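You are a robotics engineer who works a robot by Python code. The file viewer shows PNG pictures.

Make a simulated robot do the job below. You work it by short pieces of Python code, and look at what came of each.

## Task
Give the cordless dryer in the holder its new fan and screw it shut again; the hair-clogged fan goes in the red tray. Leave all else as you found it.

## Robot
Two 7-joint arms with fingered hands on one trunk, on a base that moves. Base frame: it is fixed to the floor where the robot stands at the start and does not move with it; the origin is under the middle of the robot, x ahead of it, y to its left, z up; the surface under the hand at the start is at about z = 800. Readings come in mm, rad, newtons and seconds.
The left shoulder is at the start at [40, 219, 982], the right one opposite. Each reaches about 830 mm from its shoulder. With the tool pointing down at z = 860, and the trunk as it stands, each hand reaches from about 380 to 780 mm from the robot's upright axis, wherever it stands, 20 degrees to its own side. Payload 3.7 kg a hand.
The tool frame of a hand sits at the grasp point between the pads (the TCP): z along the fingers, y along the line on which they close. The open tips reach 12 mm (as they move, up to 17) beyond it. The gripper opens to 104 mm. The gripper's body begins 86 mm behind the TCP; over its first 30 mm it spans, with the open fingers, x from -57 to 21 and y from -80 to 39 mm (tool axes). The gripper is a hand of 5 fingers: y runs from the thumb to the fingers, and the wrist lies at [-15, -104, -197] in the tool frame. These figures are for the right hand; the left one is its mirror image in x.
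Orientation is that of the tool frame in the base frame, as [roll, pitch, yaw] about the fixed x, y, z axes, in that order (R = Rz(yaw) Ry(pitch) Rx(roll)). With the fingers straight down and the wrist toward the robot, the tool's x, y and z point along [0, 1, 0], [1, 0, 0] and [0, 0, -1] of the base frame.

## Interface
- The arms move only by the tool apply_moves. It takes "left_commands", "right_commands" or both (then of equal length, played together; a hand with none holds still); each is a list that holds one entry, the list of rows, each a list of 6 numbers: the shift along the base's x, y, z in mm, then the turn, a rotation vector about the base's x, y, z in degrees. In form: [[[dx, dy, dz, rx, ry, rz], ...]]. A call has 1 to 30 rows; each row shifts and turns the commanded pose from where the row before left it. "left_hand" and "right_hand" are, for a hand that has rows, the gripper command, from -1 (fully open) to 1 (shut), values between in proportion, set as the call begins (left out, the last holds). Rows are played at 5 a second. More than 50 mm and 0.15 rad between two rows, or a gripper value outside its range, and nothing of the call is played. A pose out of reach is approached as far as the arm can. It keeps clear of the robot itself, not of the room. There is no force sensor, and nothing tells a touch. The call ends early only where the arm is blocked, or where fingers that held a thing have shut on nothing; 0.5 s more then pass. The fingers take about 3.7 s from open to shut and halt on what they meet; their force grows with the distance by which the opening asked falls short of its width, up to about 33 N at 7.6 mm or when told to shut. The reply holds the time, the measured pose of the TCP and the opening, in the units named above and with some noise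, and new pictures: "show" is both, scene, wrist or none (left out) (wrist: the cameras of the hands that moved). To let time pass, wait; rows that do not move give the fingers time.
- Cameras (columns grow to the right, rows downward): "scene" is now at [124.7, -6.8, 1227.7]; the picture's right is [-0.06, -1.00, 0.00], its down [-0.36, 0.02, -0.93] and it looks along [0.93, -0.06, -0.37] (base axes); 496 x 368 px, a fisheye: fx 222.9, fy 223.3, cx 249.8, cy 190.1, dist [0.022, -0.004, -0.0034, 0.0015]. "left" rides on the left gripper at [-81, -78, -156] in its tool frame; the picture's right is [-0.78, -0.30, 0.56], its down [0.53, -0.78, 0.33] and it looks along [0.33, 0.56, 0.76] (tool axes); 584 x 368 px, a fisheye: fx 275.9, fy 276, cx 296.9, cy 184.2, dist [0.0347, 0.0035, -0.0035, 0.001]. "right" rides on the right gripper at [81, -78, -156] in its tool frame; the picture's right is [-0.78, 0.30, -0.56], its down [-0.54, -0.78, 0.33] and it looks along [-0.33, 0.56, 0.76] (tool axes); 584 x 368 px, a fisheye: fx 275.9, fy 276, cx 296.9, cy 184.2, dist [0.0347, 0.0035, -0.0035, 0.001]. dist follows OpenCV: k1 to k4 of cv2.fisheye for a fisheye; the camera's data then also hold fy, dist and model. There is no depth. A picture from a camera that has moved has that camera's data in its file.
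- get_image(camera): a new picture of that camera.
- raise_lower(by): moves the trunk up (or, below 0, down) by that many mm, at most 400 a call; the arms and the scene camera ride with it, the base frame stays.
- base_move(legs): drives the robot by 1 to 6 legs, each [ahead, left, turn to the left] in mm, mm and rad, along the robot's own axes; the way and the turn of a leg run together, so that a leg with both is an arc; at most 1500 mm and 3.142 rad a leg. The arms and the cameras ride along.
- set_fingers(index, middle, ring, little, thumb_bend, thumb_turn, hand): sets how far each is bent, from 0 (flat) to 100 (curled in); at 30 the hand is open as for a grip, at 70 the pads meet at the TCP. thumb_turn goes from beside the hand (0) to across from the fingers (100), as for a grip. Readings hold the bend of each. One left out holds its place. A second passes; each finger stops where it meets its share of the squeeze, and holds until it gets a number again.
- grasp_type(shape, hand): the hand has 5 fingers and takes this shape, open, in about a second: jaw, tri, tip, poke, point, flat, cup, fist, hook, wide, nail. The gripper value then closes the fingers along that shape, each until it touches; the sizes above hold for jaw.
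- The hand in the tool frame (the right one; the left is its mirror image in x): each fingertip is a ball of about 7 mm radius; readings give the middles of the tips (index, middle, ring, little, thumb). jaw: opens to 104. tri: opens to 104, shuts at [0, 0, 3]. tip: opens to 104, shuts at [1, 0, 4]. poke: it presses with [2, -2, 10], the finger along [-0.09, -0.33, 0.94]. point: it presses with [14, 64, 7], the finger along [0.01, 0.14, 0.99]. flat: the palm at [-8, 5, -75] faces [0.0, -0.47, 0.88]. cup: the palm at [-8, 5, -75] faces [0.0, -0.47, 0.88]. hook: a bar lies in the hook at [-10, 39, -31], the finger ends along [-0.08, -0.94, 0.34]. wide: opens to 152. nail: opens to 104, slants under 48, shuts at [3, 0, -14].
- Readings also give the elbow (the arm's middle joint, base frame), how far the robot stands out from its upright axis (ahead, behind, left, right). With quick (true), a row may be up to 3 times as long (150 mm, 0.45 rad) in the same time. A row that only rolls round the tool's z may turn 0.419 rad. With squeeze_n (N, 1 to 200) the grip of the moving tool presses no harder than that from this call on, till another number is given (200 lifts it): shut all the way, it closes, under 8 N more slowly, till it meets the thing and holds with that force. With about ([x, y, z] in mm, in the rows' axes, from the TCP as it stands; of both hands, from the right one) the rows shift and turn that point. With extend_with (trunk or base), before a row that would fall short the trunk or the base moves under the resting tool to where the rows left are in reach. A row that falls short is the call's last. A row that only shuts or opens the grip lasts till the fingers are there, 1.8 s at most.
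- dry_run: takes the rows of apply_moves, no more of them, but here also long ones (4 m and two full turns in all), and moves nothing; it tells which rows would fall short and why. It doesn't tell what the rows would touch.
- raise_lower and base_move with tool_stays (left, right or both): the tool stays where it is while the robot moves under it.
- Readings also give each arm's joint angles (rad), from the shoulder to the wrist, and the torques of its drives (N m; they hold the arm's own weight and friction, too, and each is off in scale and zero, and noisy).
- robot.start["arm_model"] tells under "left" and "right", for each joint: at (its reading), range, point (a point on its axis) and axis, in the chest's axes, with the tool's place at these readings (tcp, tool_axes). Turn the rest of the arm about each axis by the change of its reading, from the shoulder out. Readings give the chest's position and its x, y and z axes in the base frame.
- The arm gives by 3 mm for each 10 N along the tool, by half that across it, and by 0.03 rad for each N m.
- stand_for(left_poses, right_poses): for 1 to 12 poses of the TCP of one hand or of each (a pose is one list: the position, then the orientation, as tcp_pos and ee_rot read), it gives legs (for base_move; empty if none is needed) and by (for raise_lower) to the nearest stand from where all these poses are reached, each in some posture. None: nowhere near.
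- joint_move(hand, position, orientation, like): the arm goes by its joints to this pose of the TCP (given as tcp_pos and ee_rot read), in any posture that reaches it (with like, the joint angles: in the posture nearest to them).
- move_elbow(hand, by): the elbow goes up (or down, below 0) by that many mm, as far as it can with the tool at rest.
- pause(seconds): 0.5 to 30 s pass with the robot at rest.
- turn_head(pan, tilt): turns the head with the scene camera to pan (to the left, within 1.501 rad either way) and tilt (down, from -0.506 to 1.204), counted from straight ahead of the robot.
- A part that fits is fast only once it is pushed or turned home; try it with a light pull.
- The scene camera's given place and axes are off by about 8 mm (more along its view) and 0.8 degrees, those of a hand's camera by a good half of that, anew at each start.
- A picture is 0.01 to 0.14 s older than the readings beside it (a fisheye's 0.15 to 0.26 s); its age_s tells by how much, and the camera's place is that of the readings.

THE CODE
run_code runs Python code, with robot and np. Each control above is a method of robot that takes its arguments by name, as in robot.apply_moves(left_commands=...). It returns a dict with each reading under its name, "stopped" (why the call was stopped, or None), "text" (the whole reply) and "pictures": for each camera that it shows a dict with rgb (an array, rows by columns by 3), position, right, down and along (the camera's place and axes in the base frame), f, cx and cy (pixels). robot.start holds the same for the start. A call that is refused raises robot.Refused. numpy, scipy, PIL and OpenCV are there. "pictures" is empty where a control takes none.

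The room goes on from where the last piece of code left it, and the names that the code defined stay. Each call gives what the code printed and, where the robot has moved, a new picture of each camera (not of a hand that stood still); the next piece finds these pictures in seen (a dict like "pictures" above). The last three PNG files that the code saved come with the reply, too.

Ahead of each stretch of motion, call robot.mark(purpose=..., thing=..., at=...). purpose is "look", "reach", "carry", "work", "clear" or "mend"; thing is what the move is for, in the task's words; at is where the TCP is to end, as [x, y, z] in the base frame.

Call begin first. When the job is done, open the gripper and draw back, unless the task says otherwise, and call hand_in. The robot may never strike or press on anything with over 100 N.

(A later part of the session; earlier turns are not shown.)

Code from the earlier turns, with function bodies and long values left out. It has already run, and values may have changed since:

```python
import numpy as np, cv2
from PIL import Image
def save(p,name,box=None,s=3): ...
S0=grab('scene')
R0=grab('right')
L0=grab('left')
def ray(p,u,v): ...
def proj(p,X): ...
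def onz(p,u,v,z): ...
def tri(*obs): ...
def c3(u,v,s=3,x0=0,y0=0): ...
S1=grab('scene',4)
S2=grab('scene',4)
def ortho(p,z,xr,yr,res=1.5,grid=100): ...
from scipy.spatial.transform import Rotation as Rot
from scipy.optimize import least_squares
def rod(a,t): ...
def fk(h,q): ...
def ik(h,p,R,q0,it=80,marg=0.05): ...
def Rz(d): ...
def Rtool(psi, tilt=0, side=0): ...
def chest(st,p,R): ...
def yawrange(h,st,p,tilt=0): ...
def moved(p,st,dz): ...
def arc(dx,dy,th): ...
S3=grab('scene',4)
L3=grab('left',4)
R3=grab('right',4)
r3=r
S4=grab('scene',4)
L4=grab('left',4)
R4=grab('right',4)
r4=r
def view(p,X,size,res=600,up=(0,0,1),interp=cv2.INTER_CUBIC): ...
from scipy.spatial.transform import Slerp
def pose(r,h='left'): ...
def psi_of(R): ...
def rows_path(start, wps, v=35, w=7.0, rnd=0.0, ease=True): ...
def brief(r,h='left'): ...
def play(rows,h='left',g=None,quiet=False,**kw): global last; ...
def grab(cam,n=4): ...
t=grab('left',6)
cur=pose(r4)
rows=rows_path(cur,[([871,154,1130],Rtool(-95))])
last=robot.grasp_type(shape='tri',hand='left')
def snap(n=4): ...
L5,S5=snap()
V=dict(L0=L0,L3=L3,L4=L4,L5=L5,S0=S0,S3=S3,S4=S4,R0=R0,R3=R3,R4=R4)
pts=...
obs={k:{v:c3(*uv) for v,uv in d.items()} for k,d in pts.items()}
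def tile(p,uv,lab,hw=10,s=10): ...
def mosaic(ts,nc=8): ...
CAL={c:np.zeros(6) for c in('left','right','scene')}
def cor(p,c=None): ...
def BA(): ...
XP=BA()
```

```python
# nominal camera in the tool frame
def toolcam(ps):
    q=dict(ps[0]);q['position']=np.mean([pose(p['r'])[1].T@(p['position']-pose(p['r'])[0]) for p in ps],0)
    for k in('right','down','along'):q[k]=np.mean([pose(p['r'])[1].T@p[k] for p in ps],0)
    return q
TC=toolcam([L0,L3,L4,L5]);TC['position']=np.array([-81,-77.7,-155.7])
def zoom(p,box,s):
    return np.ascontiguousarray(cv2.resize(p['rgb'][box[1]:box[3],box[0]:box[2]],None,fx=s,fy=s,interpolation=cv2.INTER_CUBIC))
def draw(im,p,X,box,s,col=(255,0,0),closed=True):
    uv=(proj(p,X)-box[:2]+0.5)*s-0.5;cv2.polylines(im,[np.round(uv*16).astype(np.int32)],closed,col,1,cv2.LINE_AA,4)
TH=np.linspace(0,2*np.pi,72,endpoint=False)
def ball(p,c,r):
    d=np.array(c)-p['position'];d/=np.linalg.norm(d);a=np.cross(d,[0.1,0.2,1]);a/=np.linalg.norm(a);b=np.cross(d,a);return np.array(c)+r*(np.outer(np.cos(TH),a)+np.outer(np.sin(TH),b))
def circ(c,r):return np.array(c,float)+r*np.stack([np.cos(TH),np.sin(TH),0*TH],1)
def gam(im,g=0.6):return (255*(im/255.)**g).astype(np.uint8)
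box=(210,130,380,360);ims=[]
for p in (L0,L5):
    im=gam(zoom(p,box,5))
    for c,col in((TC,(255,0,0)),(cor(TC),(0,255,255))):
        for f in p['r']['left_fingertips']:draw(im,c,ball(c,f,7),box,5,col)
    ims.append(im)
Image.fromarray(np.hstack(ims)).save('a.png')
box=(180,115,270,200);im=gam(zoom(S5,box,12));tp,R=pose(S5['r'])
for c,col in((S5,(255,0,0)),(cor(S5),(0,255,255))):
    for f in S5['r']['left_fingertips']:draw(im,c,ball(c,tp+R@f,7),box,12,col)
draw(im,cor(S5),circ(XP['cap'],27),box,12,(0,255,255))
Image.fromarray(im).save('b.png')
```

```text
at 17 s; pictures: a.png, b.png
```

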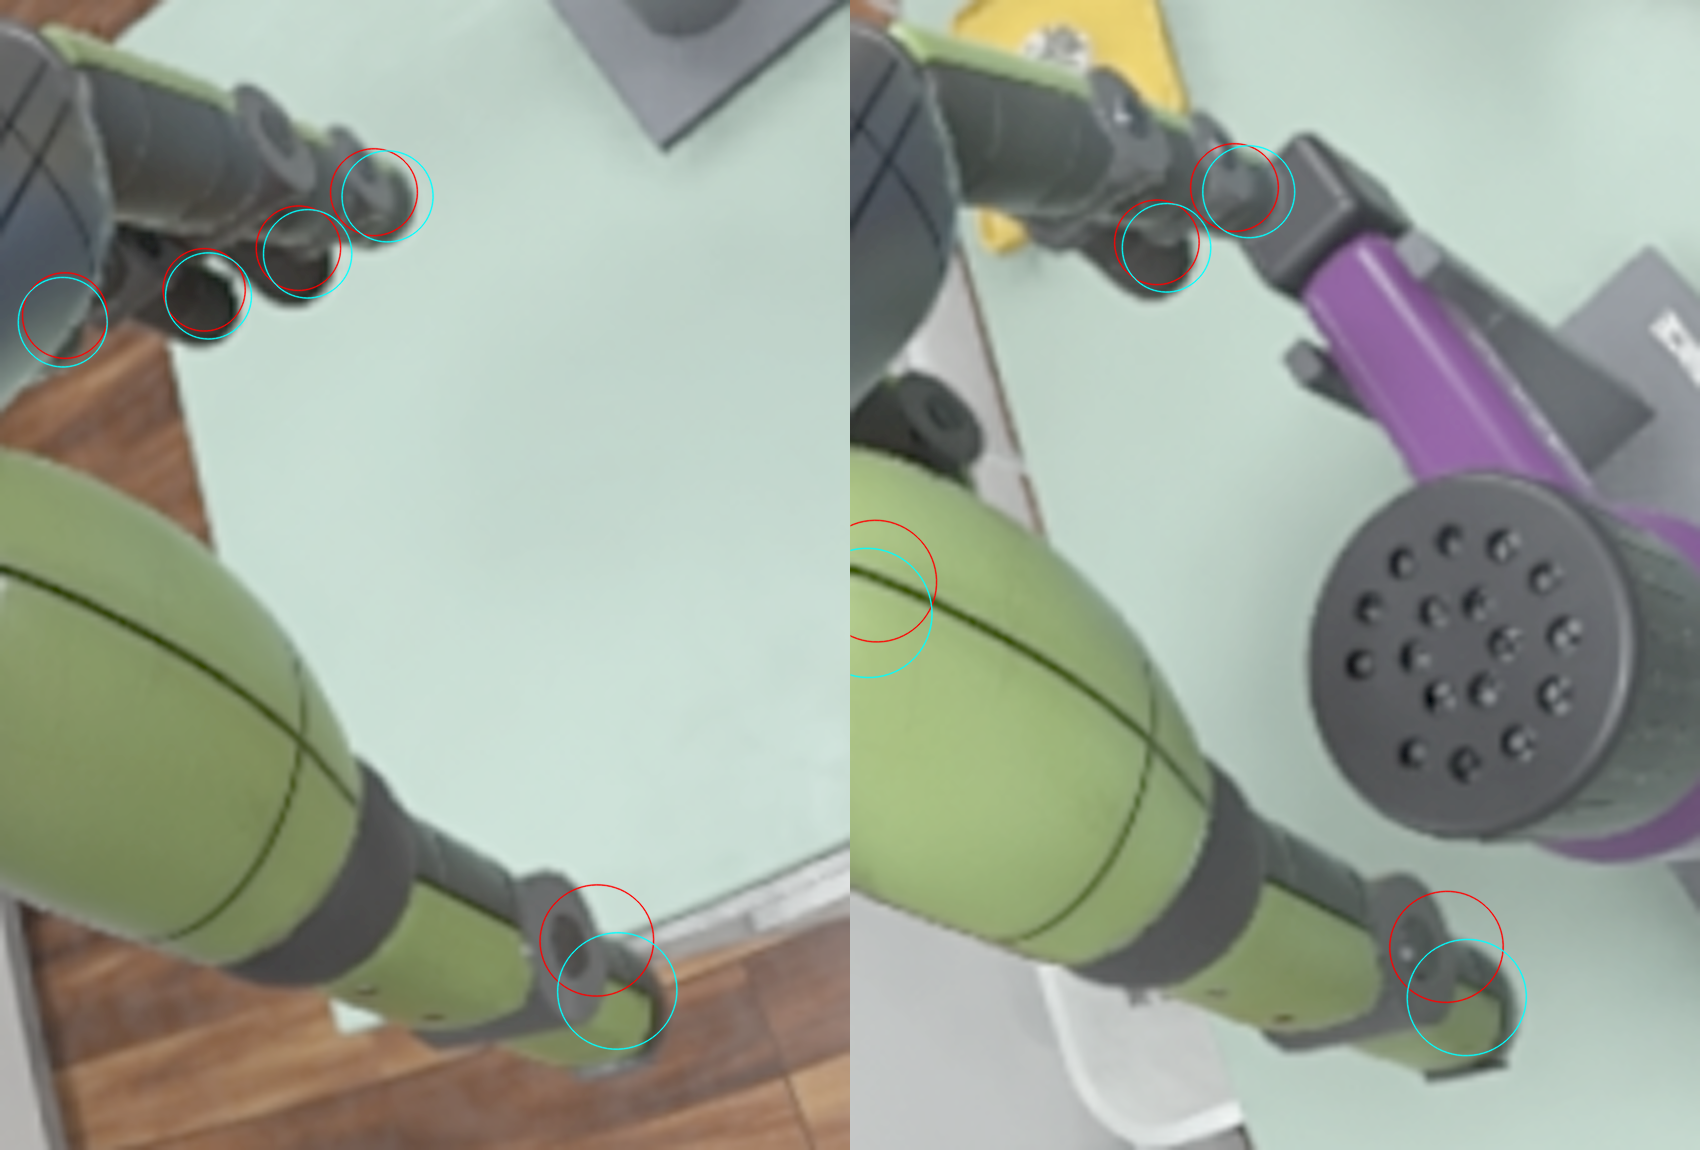

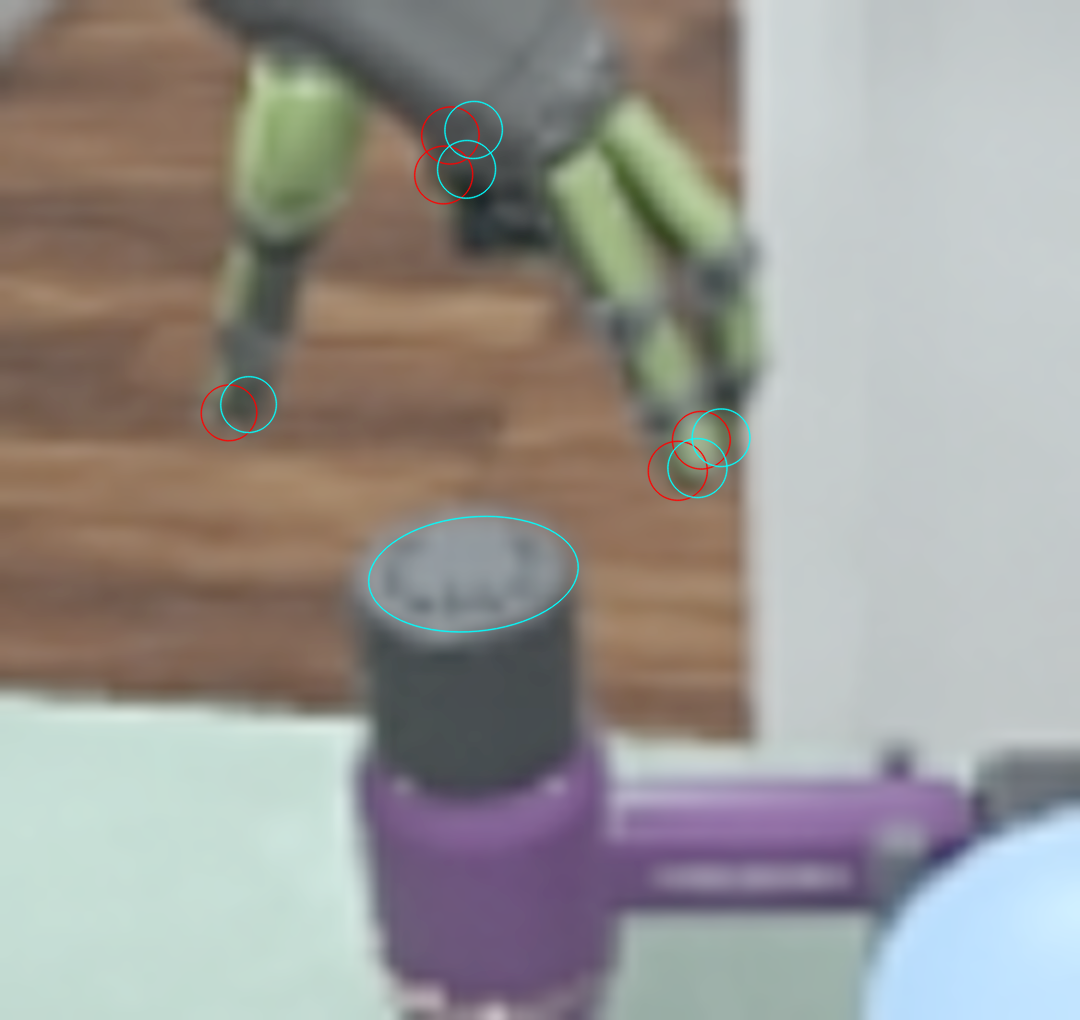

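```python
FT=[((-6.1,58.7,3.3),c3(372,203,5,210,130),.7),((10.6,58.9,3.7),c3(294,261,5,210,130),.7),((28.7,60.9,0.2),c3(197,302,5,210,130),.7),((0,-60,2.2),c3(603,1000,5,210,130),1.3),((8.9,59.1,4.0),c3(300,255,5,210,130),.7)]
from scipy.sparse import lil_matrix
def BA(verbose=True):
    names=list(obs);X0=[tri(*[(cor(V[v]),*uv) for v,uv in obs[k].items()])[0] for k in names]
    vs=sorted({v for d in obs.values() for v in d});nv=len(vs);n0=18+6*nv
    per={v:([i for i,k in enumerate(names) if v in obs[k]],np.array([obs[k][v] for k in names if v in obs[k]])) for v in vs}
    def res(x):
        cs=dict(left=x[:6],right=x[6:12],scene=x[12:18]);D=x[18:n0].reshape(-1,6);X=x[n0:].reshape(-1,3)
        o=[x[:6]/[3,3,6,.4,.4,.4],x[6:12]/[3,3,6,.4,.4,.4],x[12:18]/[5,5,9,.6,.6,.6],(D/[.7,.7,.7,.1,.1,.1]).ravel()]
        for j,v in enumerate(vs):
            o.append(((proj(cor(V[v],cs[V[v]['cam']]+D[j]),X[per[v][0]])-per[v][1])/0.4).ravel())
        c=cor(TC,cs['left'])
        for f,uv,s in FT:o.append((proj(c,f)[0]-uv)/s)
        return np.concatenate(o)
    s=least_squares(res,np.r_[CAL['left'],CAL['right'],CAL['scene'],np.zeros(6*nv),np.ravel(X0)],loss='soft_l1',f_scale=2);x=s.x;sd=np.sqrt(np.diag(np.linalg.inv(s.jac.T@s.jac)))
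    for i,c in enumerate(('left','right','scene')):CAL[c]=x[6*i:6*i+6];print(c,CAL[c],sd[6*i:6*i+6])
    for j,v in enumerate(vs):V[v]['d']=x[18+6*j:24+6*j]
    XP={k:x[n0+3*i:n0+3+3*i] for i,k in enumerate(names)}
    if verbose:
      for i,k in enumerate(names):
        print(k,XP[k].round(1),sd[n0+3*i:n0+3+3*i].round(1),{v:round(float(np.linalg.norm(proj(C(V[v]),XP[k])[0]-uv)),1) for v,uv in obs[k].items()})
    print('tips',s.fun[-2*len(FT):].round(1))
    return XP
def C(p):return cor(p,CAL[p['cam']]+p.get('d',0))
XP=BA()
ims=[];c=XP['cap']
for p in (L5,L0,S4):
    u,v=proj(C(p),c-[0,0,25])[0];hw=70 if p is L5 else 35;s=600//(2*hw) if False else (4 if p is L5 else 8)
    box=(int(u)-hw,int(v)-hw,int(u)+hw,int(v)+hw);im=gam(zoom(p,box,s))
    draw(im,C(p),circ(c-[0,0,1.5],28),box,s);draw(im,C(p),circ(c-[0,0,55],28),box,s,(0,255,255));ims.append(im)
Image.fromarray(np.hstack(ims)).save('a.png')
```

```text
left [-0.041 -4.003 11.717 -0.455 -0.129 -0.466] [0.553 0.684 1.141 0.16  0.126 0.148]
right [ 3.061 -2.036  5.984 -0.033 -0.429 -0.281] [1.882 1.894 1.853 0.198 0.18  0.162]
scene [-2.412  0.794  1.646 -0.004 -0.111 -0.516] [2.624 2.508 2.161 0.199 0.208 0.173]
hFL [808.3 209.8 815.2] [1.3 1.2 2.4] {'L0': 1.1, 'L4': 0.7, 'L5': 0.9, 'S0': 0.4, 'S4': 0.3}
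hFR [834.4  -3.2 814.9] [1.2 1.3 2.4] {'L0': 0.3, 'L4': 0.4, 'L5': 0.3, 'R4': 0.5}
hBL [923.2 227.2 816.7] [1.8 1.4 3.3] {'L0': 0.4, 'L5': 0.1, 'S4': 0.5}
cBL [ 839.5 -290.7  807.8] [1.7 1.8 2.6] {'L4': 0.8, 'L5': 0.6, 'S4': 0.3, 'S0': 1.1, 'R0': 0.3, 'R4': 0.6}
cFL [ 651.7 -290.9  807. ] [1.5 1.6 2.3] {'L0': 0.5, 'L4': 0.6, 'L5': 0.5, 'S0': 0.1, 'S4': 0.3, 'R0': 0.3, 'R4': 0.3}
cTL [ 802.2 -292.5 1065.3] [1.5 1.5 2. ] {'L4': 0.3, 'R4': 0.4, 'S4': 0.7, 'R0': 0.4}
tBR [1109.3 -779.   805.9] [3.9 5.4 4.8] {'L4': 0.3, 'L5': 0.6, 'R4': 1.0}
cap [ 874.6  159.  1041.3] [1.1 0.9 1.5] {'L0': 0.7, 'L4': 0.6, 'L5': 0.0, 'S4': 0.2, 'S0': 0.1}
fin [624.5  24.1 827.8] [1.1 1.1 2.1] {'L0': 0.3, 'L5': 0.4, 'R0': 0.2, 'S4': 0.4}
fin2 [707.6   9.9 830.3] [1.1 1.2 2.3] {'L0': 0.2, 'L5': 0.2}
rack [1446.6 -500.6  948.4] [4.9 3.7 3.3] {'L4': 0.7, 'L5': 0.9, 'R4': 0.9, 'R0': 0.3, 'S4': 0.4, 'S0': 0.3}
tips [ 0.5 -0.3 -0.  -0.4 -0.7  0.  -0.   0.7  0.8 -0.4]
at 17 s; pictures: a.png
```

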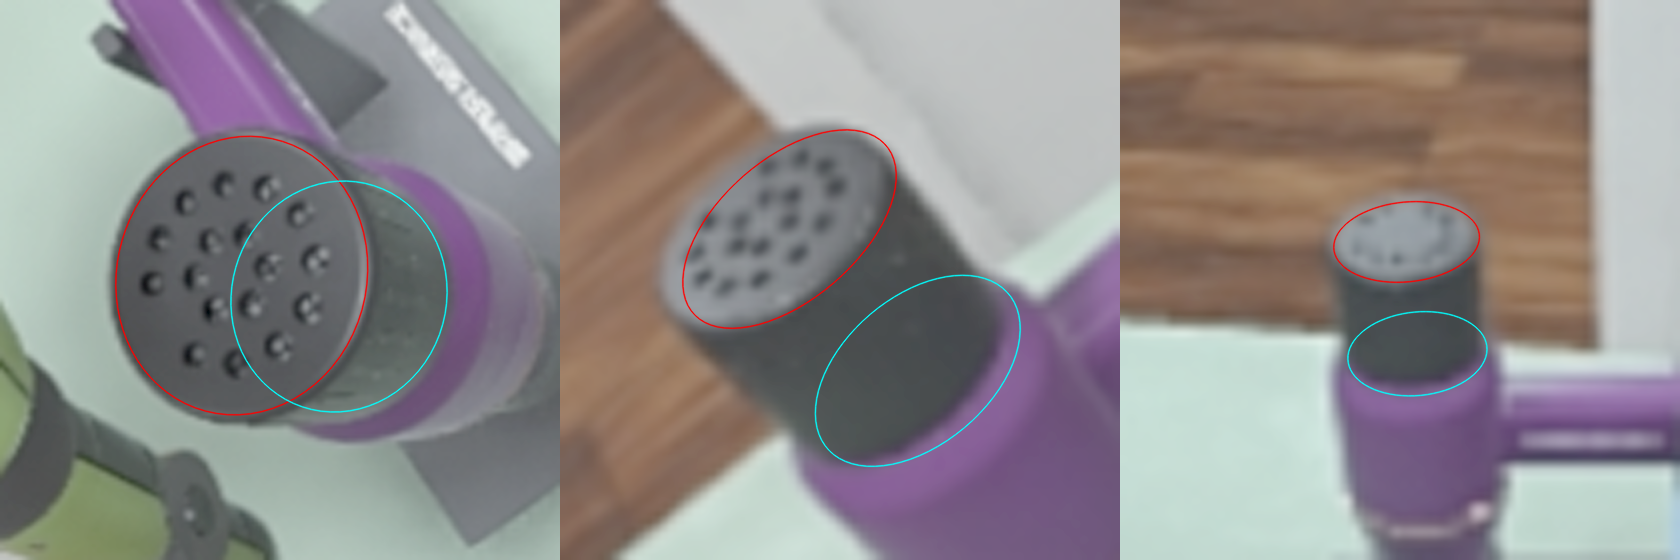

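```python
tp,R=pose(S5['r'])
def totool(p,r=None):
    tp,R=pose(r or p['r']);q=dict(C(p));q['position']=R.T@(q['position']-tp)
    for k in('right','down','along'):q[k]=R.T@q[k]
    return q
st=totool(S5)
for uv in [(470,250),(510,255),(545,250)]:
    o,d=ray(st,*c3(*uv,12,180,115));print(o+d*(27-o[0])/d[0])
o,d=ray(cor(TC),*c3(685,638));print([ (o+d*(x-o[0])/d[0]).round(1) for x in(17,20,23)])
```

```text
[ 27.     -7.707 -30.846]
[ 27.      2.58  -30.322]
[ 27.     11.652 -32.468]
[array([ 17. ,  19.8, -41.8]), array([ 20. ,  22.5, -38.5]), array([ 23. ,  25.2, -35.2])]
at 17 s; pictures: none, as the robot has not moved
```

```python
AX=np.array([874.5,159.0])
play(rows_path(pose(last),[([*AX,1062],Rtool(-95)),([*AX,1026],Rtool(-95))],v=16,rnd=0.8),g=-0.5)
L6,S6=snap();print(last['left_fingertips'])
def overlay(p,items,box,s,g=0.6):
    im=gam(zoom(p,box,s),g)
    for X,col in items:draw(im,C(p),X,np.array(box),s,col)
    return im
def look(L,S,items=(),bl=(200,130,420,350),bs=(175,130,265,220),g=0.6,name='a.png'):
    a=overlay(L,items,bl,4,g);b=overlay(S,items,bs,10,g);h=min(a.shape[0],b.shape[0])
    Image.fromarray(np.hstack([a[:h],b[:h]])).save(name)
RED=(255,0,0);CY=(0,255,255);YE=(255,255,0)
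look(L6,S6,[(circ([*AX,1040],29.3),RED),(circ([*AX,990],29.3),CY),(circ([*AX,1041.5],0.5),RED)])
```

```text
t 18.4 stop None p [ 873.2  159.4 1023.6] psi -95.2 z [-0.001  0.002 -1.   ] w 77.6 
  q [1.381, 0.773, -0.934, 0.747, 1.74, -1.67, -1.33] tq [17.2, -0.25, 4.31, 1.79, 0.71, 0.43, -0.33] el [609.3, 312.9, 1169.6] chest [207.2, 1.0, 1201.2]
   ["left joints allow a turn about the tool's z of: [0.175, -3.665]"]
[[-7.6, 45.8, 4.5], [9.2, 46.3, 4.5], [24.9, -7.6, -55.9], [37.1, -8.7, -61.8], [0.1, -46.4, 2.3]]
at 18 s; pictures: scene, left, a.png
```

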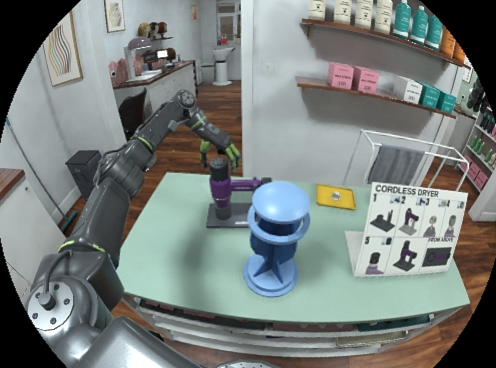

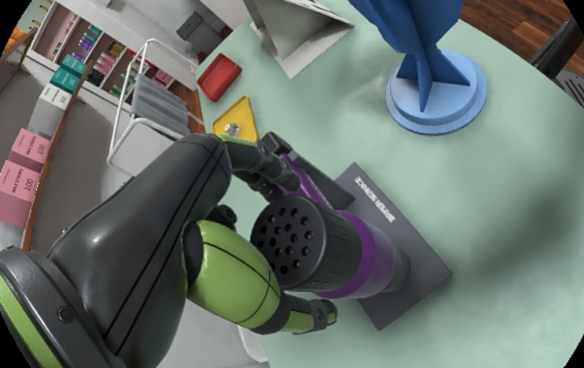

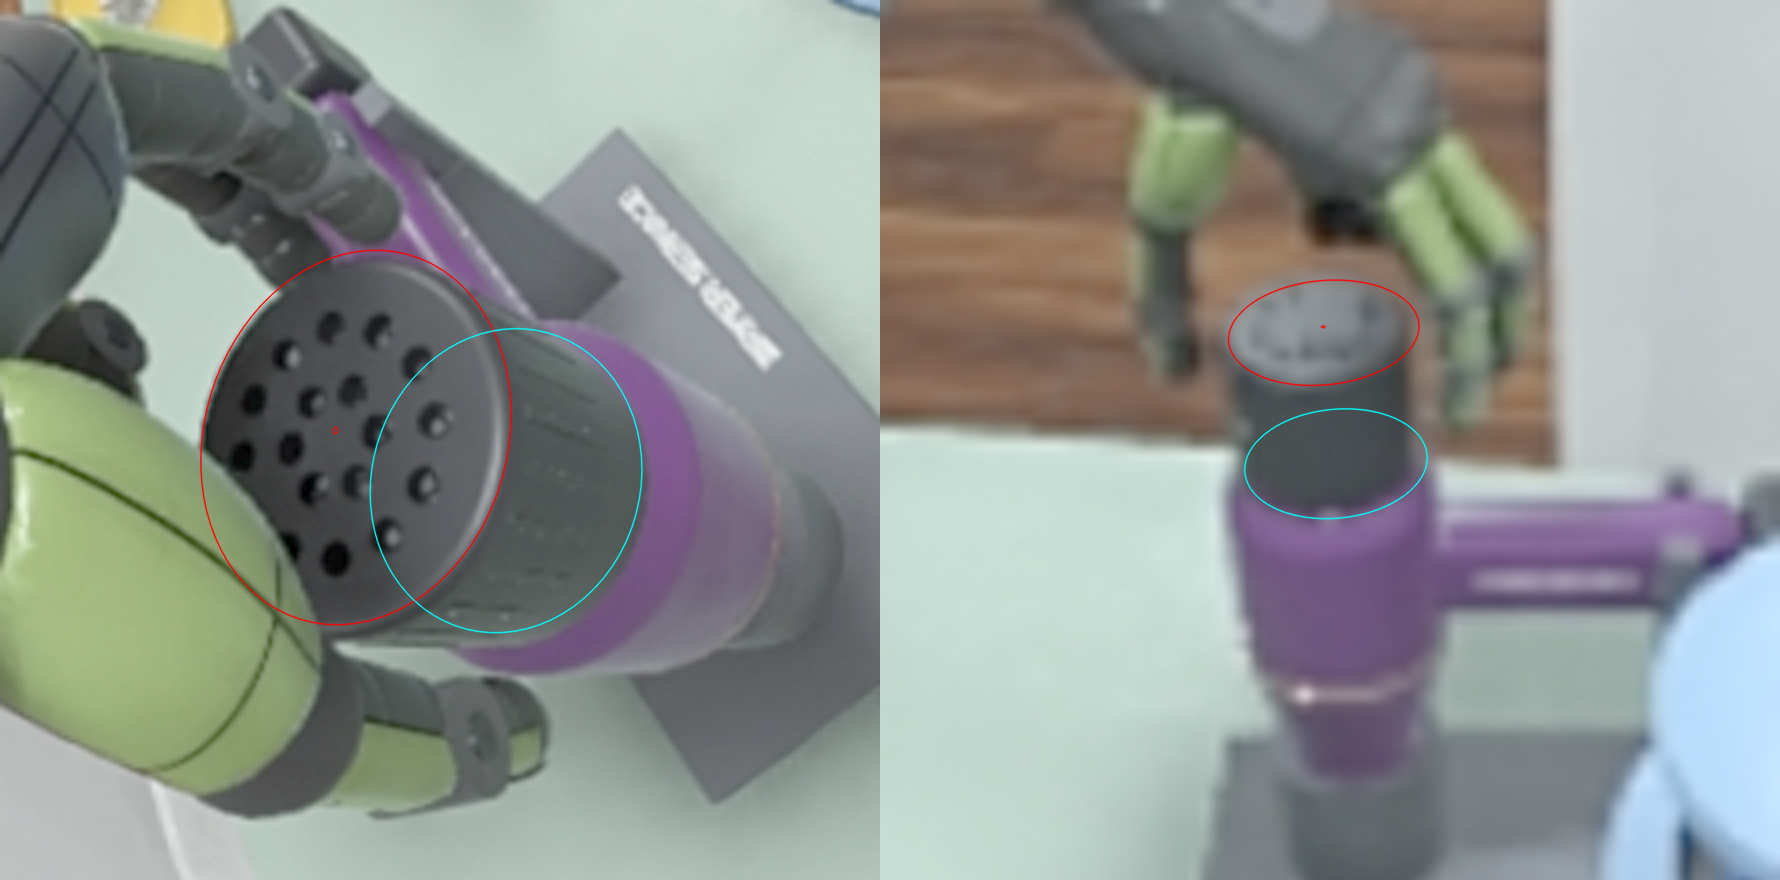

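```python
h5=np.array([c3(u-850,v,5,210,130) for u,v in [(1361,664),(1370,608),(1403,562),(1452,540),(1503,546),(1545,578),(1565,634),(1555,695),(1518,743),(1465,764),(1414,752)]])
h6=np.array([c3(u,v,4,200,130) for u,v in [(242,458),(254,401),(287,355),(332,328),(378,331),(418,364),(436,421),(424,485),(386,536),(335,559),(287,548)]])
tc=cor(TC)
def holes(c,rad,a0):
    a=np.radians(a0+30*np.arange(11));return np.array(c)+rad*np.stack([np.cos(a),np.sin(a),0*a],1)
for hh in(h5,h6):
    best=min((least_squares(lambda x:(proj(tc,holes(x[:3],18.5,x[3]))-hh).ravel(),[0,0,0,a]) for a in(0,120,240)),key=lambda s:s.cost)
    print(best.x,np.std(best.fun))
for p,uv in((L5,c3(995,780)),(L6,c3(333,440,4,200,130))):
    tp,R=pose(p['r']);X=onz(tc,*uv,tp[2]-1041.8);print(X,tp+R@X)
```

```text
[ 4.566 -4.703 52.612 18.257] 0.1291341473963392
[  2.979   0.252 -12.743 377.84 ] 0.1601980464781323
[ 2.862 -6.068 48.4  ] [ 874.184  159.665 1041.828]
[ -0.346  -2.4   -18.2  ] [ 873.089  161.791 1041.804]
at 18 s; pictures: none, as the robot has not moved
```

```python
robot.mark(purpose="work",thing="unscrew the dryer's cap",at=[874,160,1026])
Z=[0.]*6
play([Z],g=1)
print(last['left_fingertips'],last['left_bend'])
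L7,S7=snap()
look(L7,S7,[(circ([*AX,1040],29.3),RED),(circ([*AX,990],29.3),CY),(circ([*AX,1041.5],0.5),RED)])
```

```text
t 20.1 stop None p [ 873.7  159.6 1023.7] psi -95.2 z [ 0.     0.002 -1.   ] w 44.9 
  q [1.381, 0.773, -0.934, 0.749, 1.738, -1.67, -1.328] tq [17.25, -0.12, 3.51, 1.98, 0.71, 0.1, -0.29] el [609.3, 312.9, 1169.6] chest [207.4, 1.0, 1201.2]
   ["left joints allow a turn about the tool's z of: [0.175, -3.665]"]
[[-8.4, 33.8, 3.5], [8.8, 32.8, 4.1], [24.9, -7.7, -59.5], [36.3, -7.9, -65.5], [-0.3, -34.6, 3.0]] [50.0, 51.0, 98.0, 99.0, 55.0, 100.0]
at 20 s; pictures: scene, left, a.png
```

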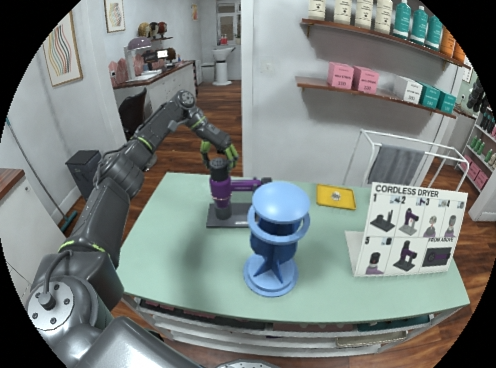

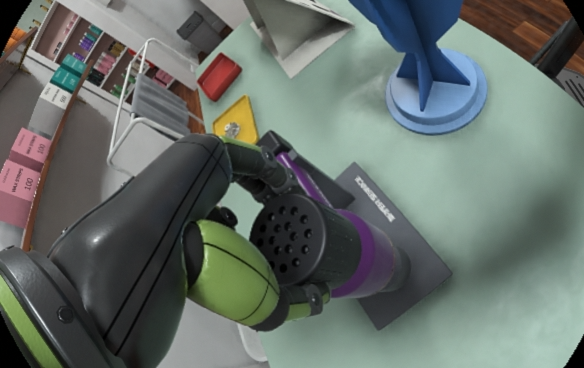

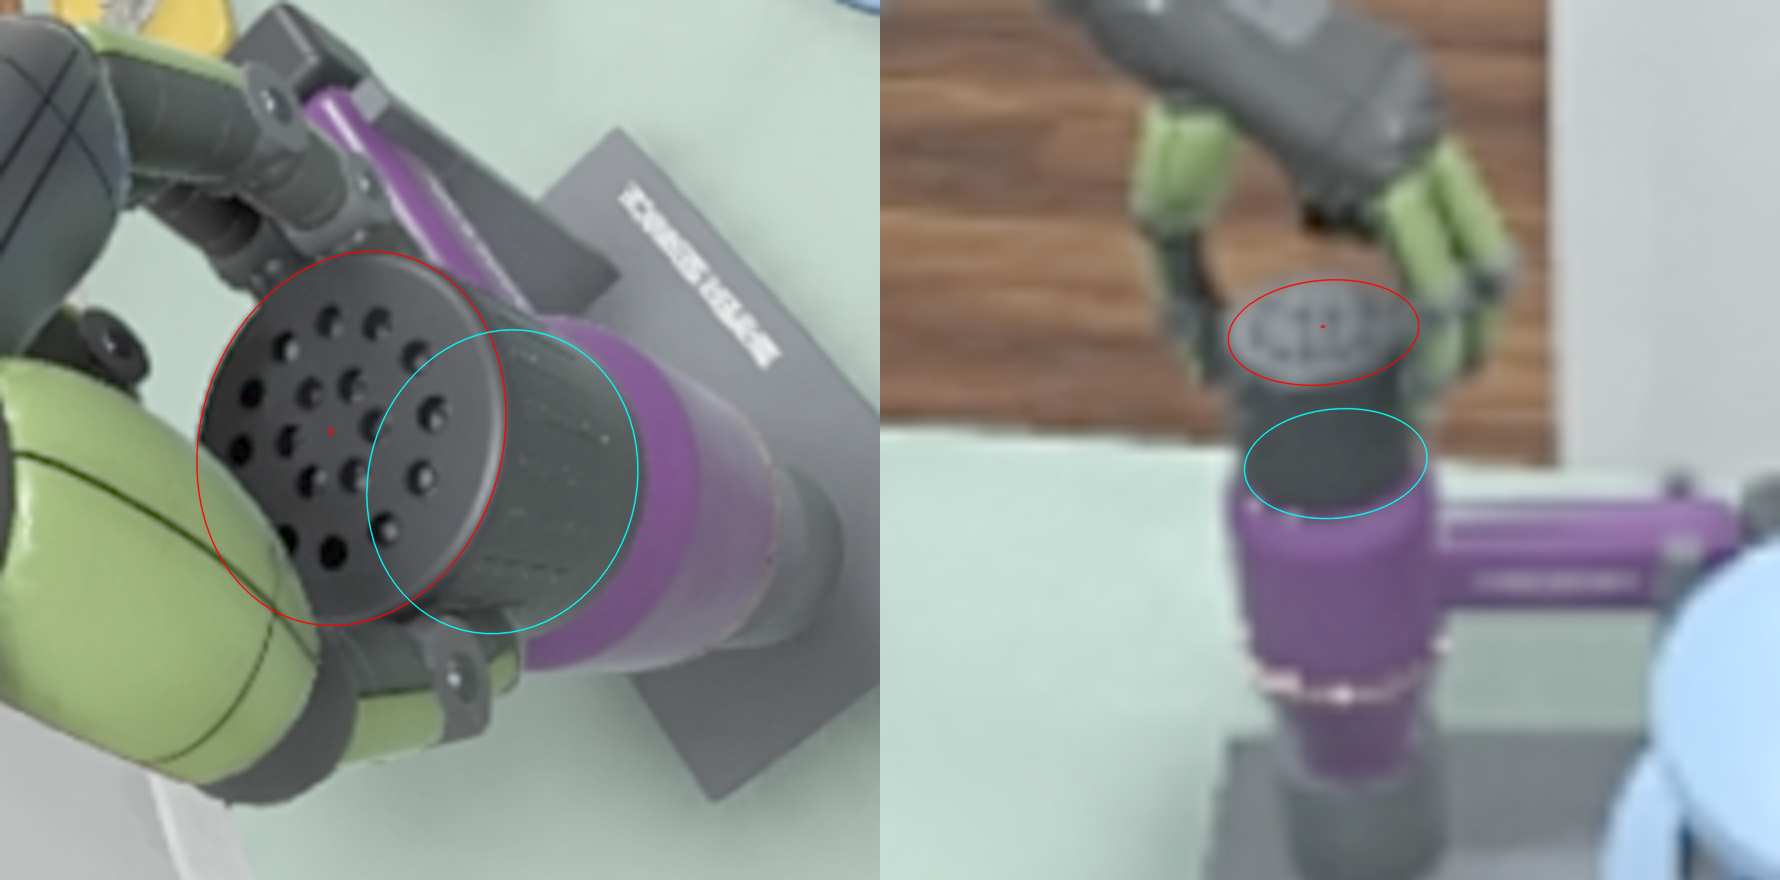

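```python
play([[0,0,0.03,0,0,a] for a in (2,3,4,5,5,5)])
print(last['left_fingertips'])
L8,S8=snap()
def capfit(p,a_guess=None,c0=(0,-1,-17)):
    # pose of the hole pattern in the tool frame
    g=cv2.GaussianBlur(p['rgb'].mean(2).astype(np.float32),(0,0),1.5);tc=cor(TC)
    from scipy.ndimage import map_coordinates as mc
    from scipy.optimize import minimize
    def sc(x):
        c=[x[0],x[1],c0[2]]
        u=proj(tc,holes(c,18.0,x[2]));u2=proj(tc,holes(c,18.0,x[2]+15));u3=proj(tc,holes(c,18.0,x[2]-15))
        f=lambda u:mc(g,[u[:,1],u[:,0]],order=1)
        return np.clip(f(u)-np.minimum(f(u2),f(u3)),-25,5).sum()
    cand=sorted(((sc([c0[0]+dx,c0[1]+dy,a]),c0[0]+dx,c0[1]+dy,a) for a in range(0,360,5) for dx in(-3,0,3) for dy in(-3,0,3)))[:6]
    b=min((minimize(sc,c[1:],method='Nelder-Mead',options=dict(initial_simplex=np.array(c[1:])+np.vstack([np.zeros(3),np.diag([1,1,2.])]))) for c in cand),key=lambda s:s.fun)
    return b.x.round(1),round(b.fun)
print(capfit(L7),capfit(L8))
HB=np.array([XP['hFL'],XP['hFR'],XP['hFR']+XP['hBL']-XP['hFL'],XP['hBL']])
a=overlay(L8,[(HB,RED)],(200,110,480,368),3);b=zoom(S4,(195,140,285,240),4);c=zoom(S8,(195,140,285,240),4)
Image.fromarray(np.hstack([a,np.vstack([b,c])[:774]])).save('a.png')
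```

```text
t 21.9 stop None p [ 873.4  159.6 1024.1] psi -71.3 z [-0.005 -0.005 -1.   ] w 43.1 
  q [1.255, 0.939, -0.892, 1.107, 1.681, -1.405, -0.812] tq [15.93, 1.33, 5.78, 2.06, 0.69, 0.56, -0.1] el [582.6, 359.0, 1153.7] chest [207.3, 1.1, 1201.2]
   ["left joints allow a turn about the tool's z of: [0.698, -3.316]"]
[[-8.2, 32.0, 4.5], [9.4, 32.5, 4.5], [26.0, -3.7, -65.5], [37.0, -5.4, -71.2], [-1.4, -34.2, 3.7]]
(array([ 0.5,  0.5, 17.2]), -169) (array([-0.3, -1. , 17.8]), -232)
at 22 s; pictures: scene, left, a.png
```

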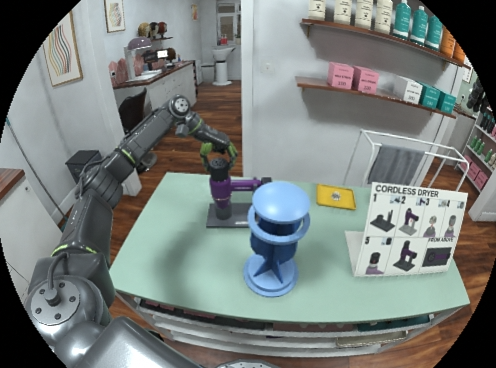

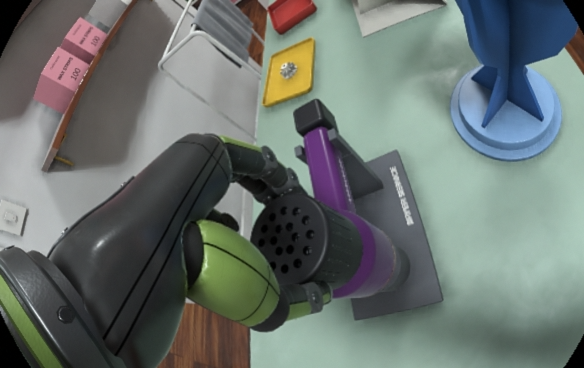

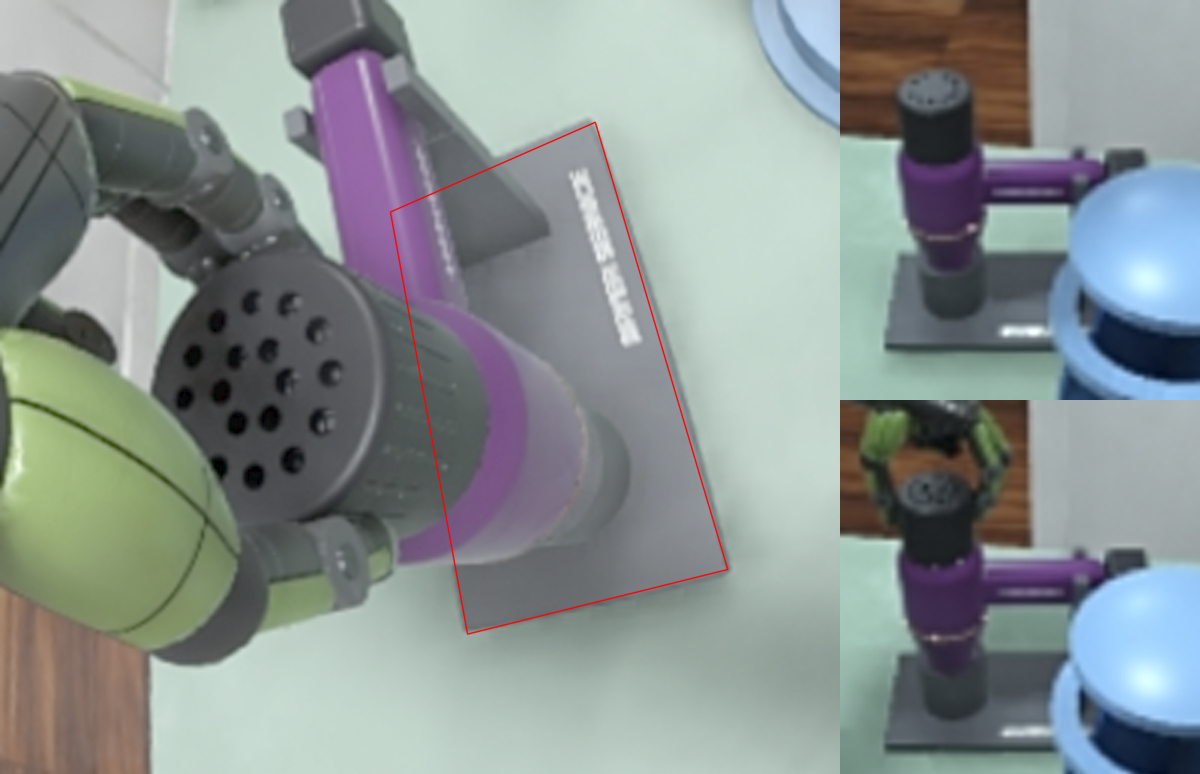

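```python
def turn_rows(ang,dz=0,w=8.0):
    return rows_path((np.zeros(3),np.eye(3)),[(np.array([0,0,dz*k/4]),Rz(ang*k/4)) for k in range(1,5)],w=w)
play(turn_rows(176,1.6))
print(last['left_fingertips'])
L9,S9=snap();print(capfit(L9))
def show2(L,S,items=(),name='a.png',bs=(170,110,290,240)):
    a=overlay(L,items,(170,60,500,368),3,0.75);b=overlay(S,items,bs,7,0.75);h=min(a.shape[0],b.shape[0])
    Image.fromarray(np.hstack([a[-h:],b[:h]])).save(name)
show2(L9,S9,[(HB,RED)])
```

```text
t 27.0 stop None p [ 873.4  160.4 1028.1] psi 104.8 z [-0.004  0.002 -1.   ] w 42.7 
  q [1.693, 0.452, -1.799, 0.726, 1.325, -2.019, 2.344] tq [20.83, -3.67, 3.93, -1.38, -0.5, -0.3, -0.36] el [632.2, 208.2, 1232.1] chest [207.4, 0.8, 1201.6]
   ["left joints allow a turn about the tool's z of: [3.665, -0.175]"]
[[-8.2, 32.0, 4.5], [10.2, 32.0, 5.0], [26.0, -3.7, -65.5], [37.0, -5.4, -71.2], [1.3, -34.0, 2.5]]
(array([ 0.4, -1.4, 17.9]), -143)
at 27 s; pictures: scene, left, a.png
```

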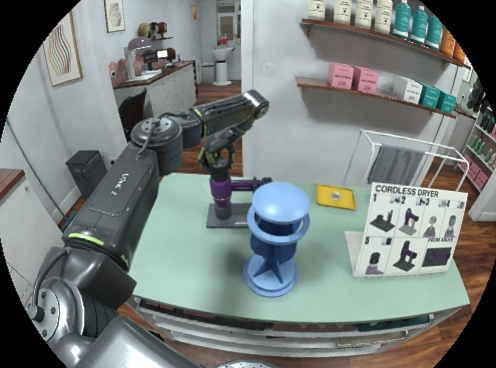

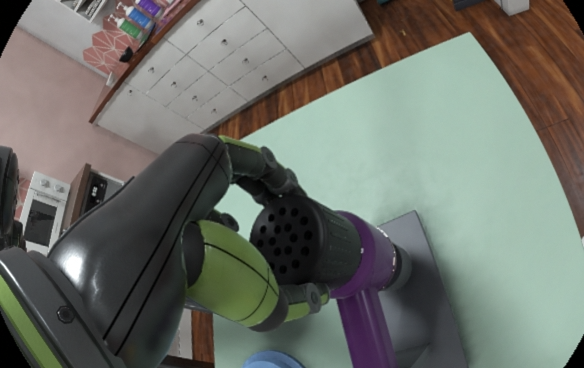

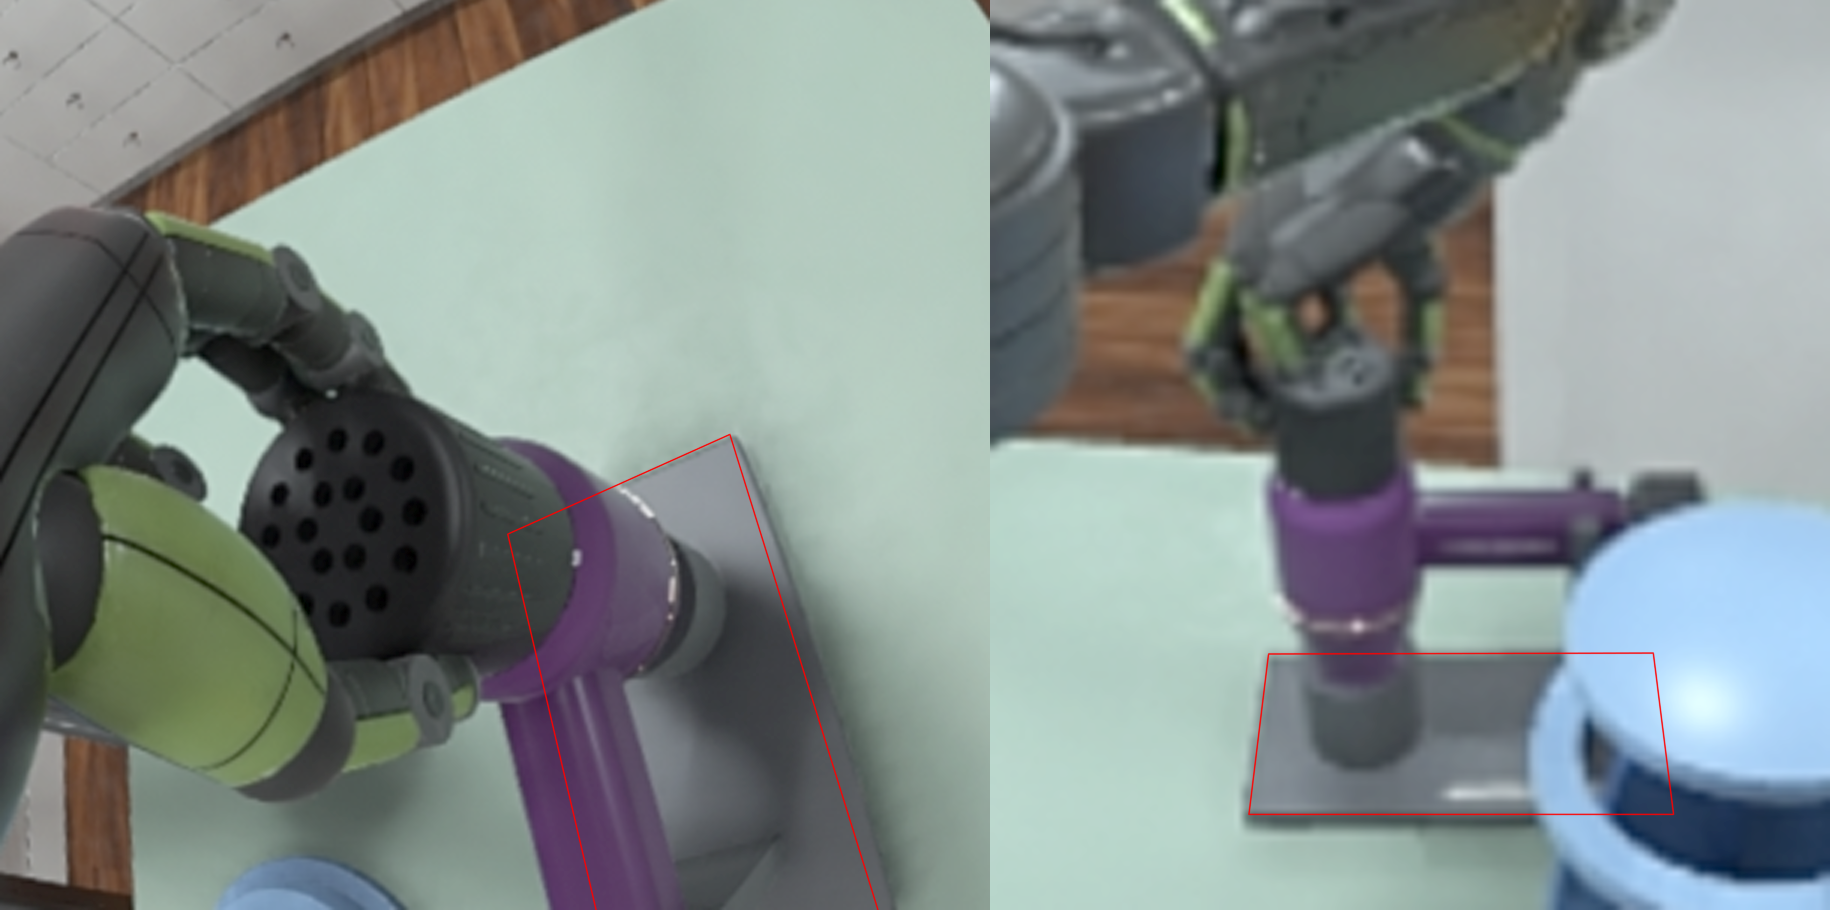

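```python
play([[0,0,1.5,0,0,0],[0,0,2,0,0,0],[0,0,1.5,0,0,0]])
L10,S10=snap();print(capfit(L10),last['left_fingertips'])
def cmp(Ls,Ss,bl=(240,180,440,340),bs=(195,140,285,235),g=0.6,name='a.png'):
    Image.fromarray(np.vstack([np.hstack([gam(zoom(L,bl,4),g),gam(zoom(S,bs,7),g)[:4*(bl[3]-bl[1])]]) for L,S in zip(Ls,Ss)])).save(name)
cmp([L9,L10],[S9,S10])
```

```text
t 28.1 stop None p [ 873.5  159.3 1030.9] psi 104.6 z [-0.006  0.006 -1.   ] w 42.4 
  q [1.698, 0.456, -1.794, 0.735, 1.321, -2.028, 2.342] tq [23.25, -3.03, 3.77, -1.67, -0.93, -0.75, -0.13] el [632.8, 207.7, 1235.1] chest [206.9, 0.1, 1201.9]
   ["left joints allow a turn about the tool's z of: [3.665, -0.175]"]
(array([-0.4, -2. , 16.7]), -152) [[-8.2, 32.0, 4.5], [10.2, 32.0, 5.0], [26.0, -3.7, -65.5], [37.0, -5.4, -71.2], [-2.4, -34.6, 3.5]]
at 28 s; pictures: scene, left, a.png
```

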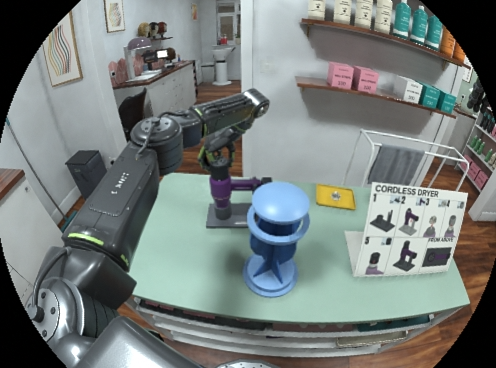

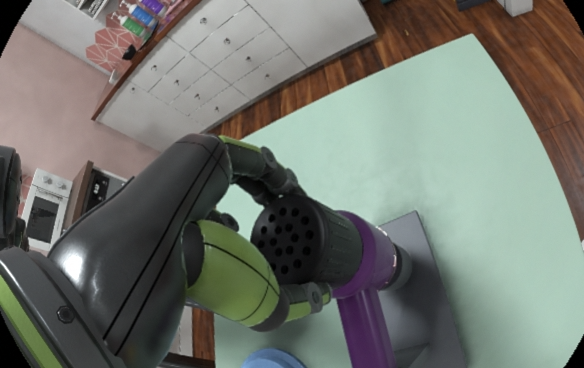

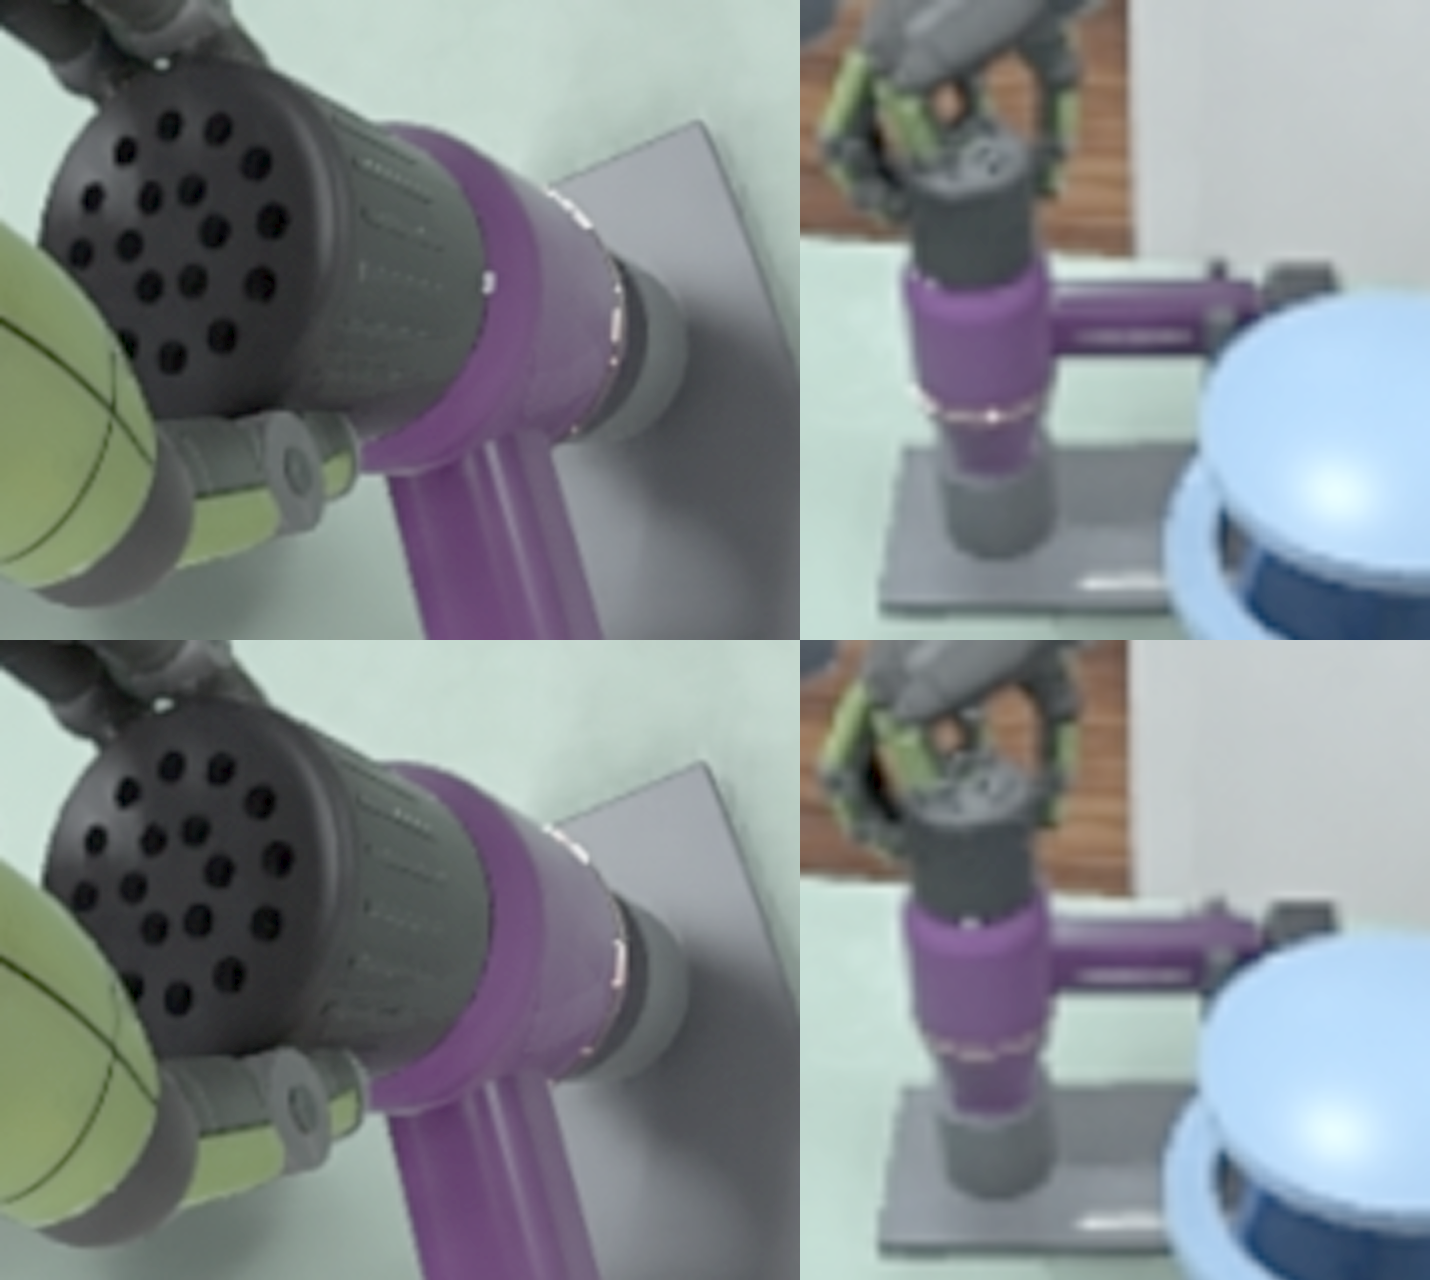

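```python
play([[0,0,-2.5,0,0,0]]*2,quiet=True)
play([Z],g=-0.55)
L11,S11=snap();print(capfit(L11))
play(turn_rows(-200,0,w=13))
L12,S12=snap();print(capfit(L12))
cmp([L6,L12],[S6,S12])
```

```text
t 31.2 stop None p [ 873.3  159.5 1027.8] psi 104.8 z [-0.003  0.004 -1.   ] w 80.7 
  q [1.689, 0.454, -1.792, 0.731, 1.319, -2.021, 2.342] tq [20.33, -2.7, 2.65, -1.26, -0.41, -0.34, -0.22] el [632.9, 206.0, 1234.3] chest [207.7, 0.6, 1202.4]
   ["left joints allow a turn about the tool's z of: [3.665, -0.175]"]
(array([-0.8, -0.6, 16.1]), -163)
t 35.1 stop None p [ 873.7  159.7 1027.5] psi -95.2 z [-0.002 -0.005 -1.   ] w 80.7 
  q [1.604, 0.826, -1.531, 0.74, 2.176, -1.513, -1.398] tq [16.88, -2.27, 4.1, -0.29, 0.65, 0.37, -0.23] el [607.8, 318.3, 1208.9] chest [207.7, 1.3, 1203.0]
   ["left joints allow a turn about the tool's z of: [0.175, -3.665]"]
(array([  1.3,  -0.6, 357.7]), -158)
at 35 s; pictures: scene, left, a.png
```

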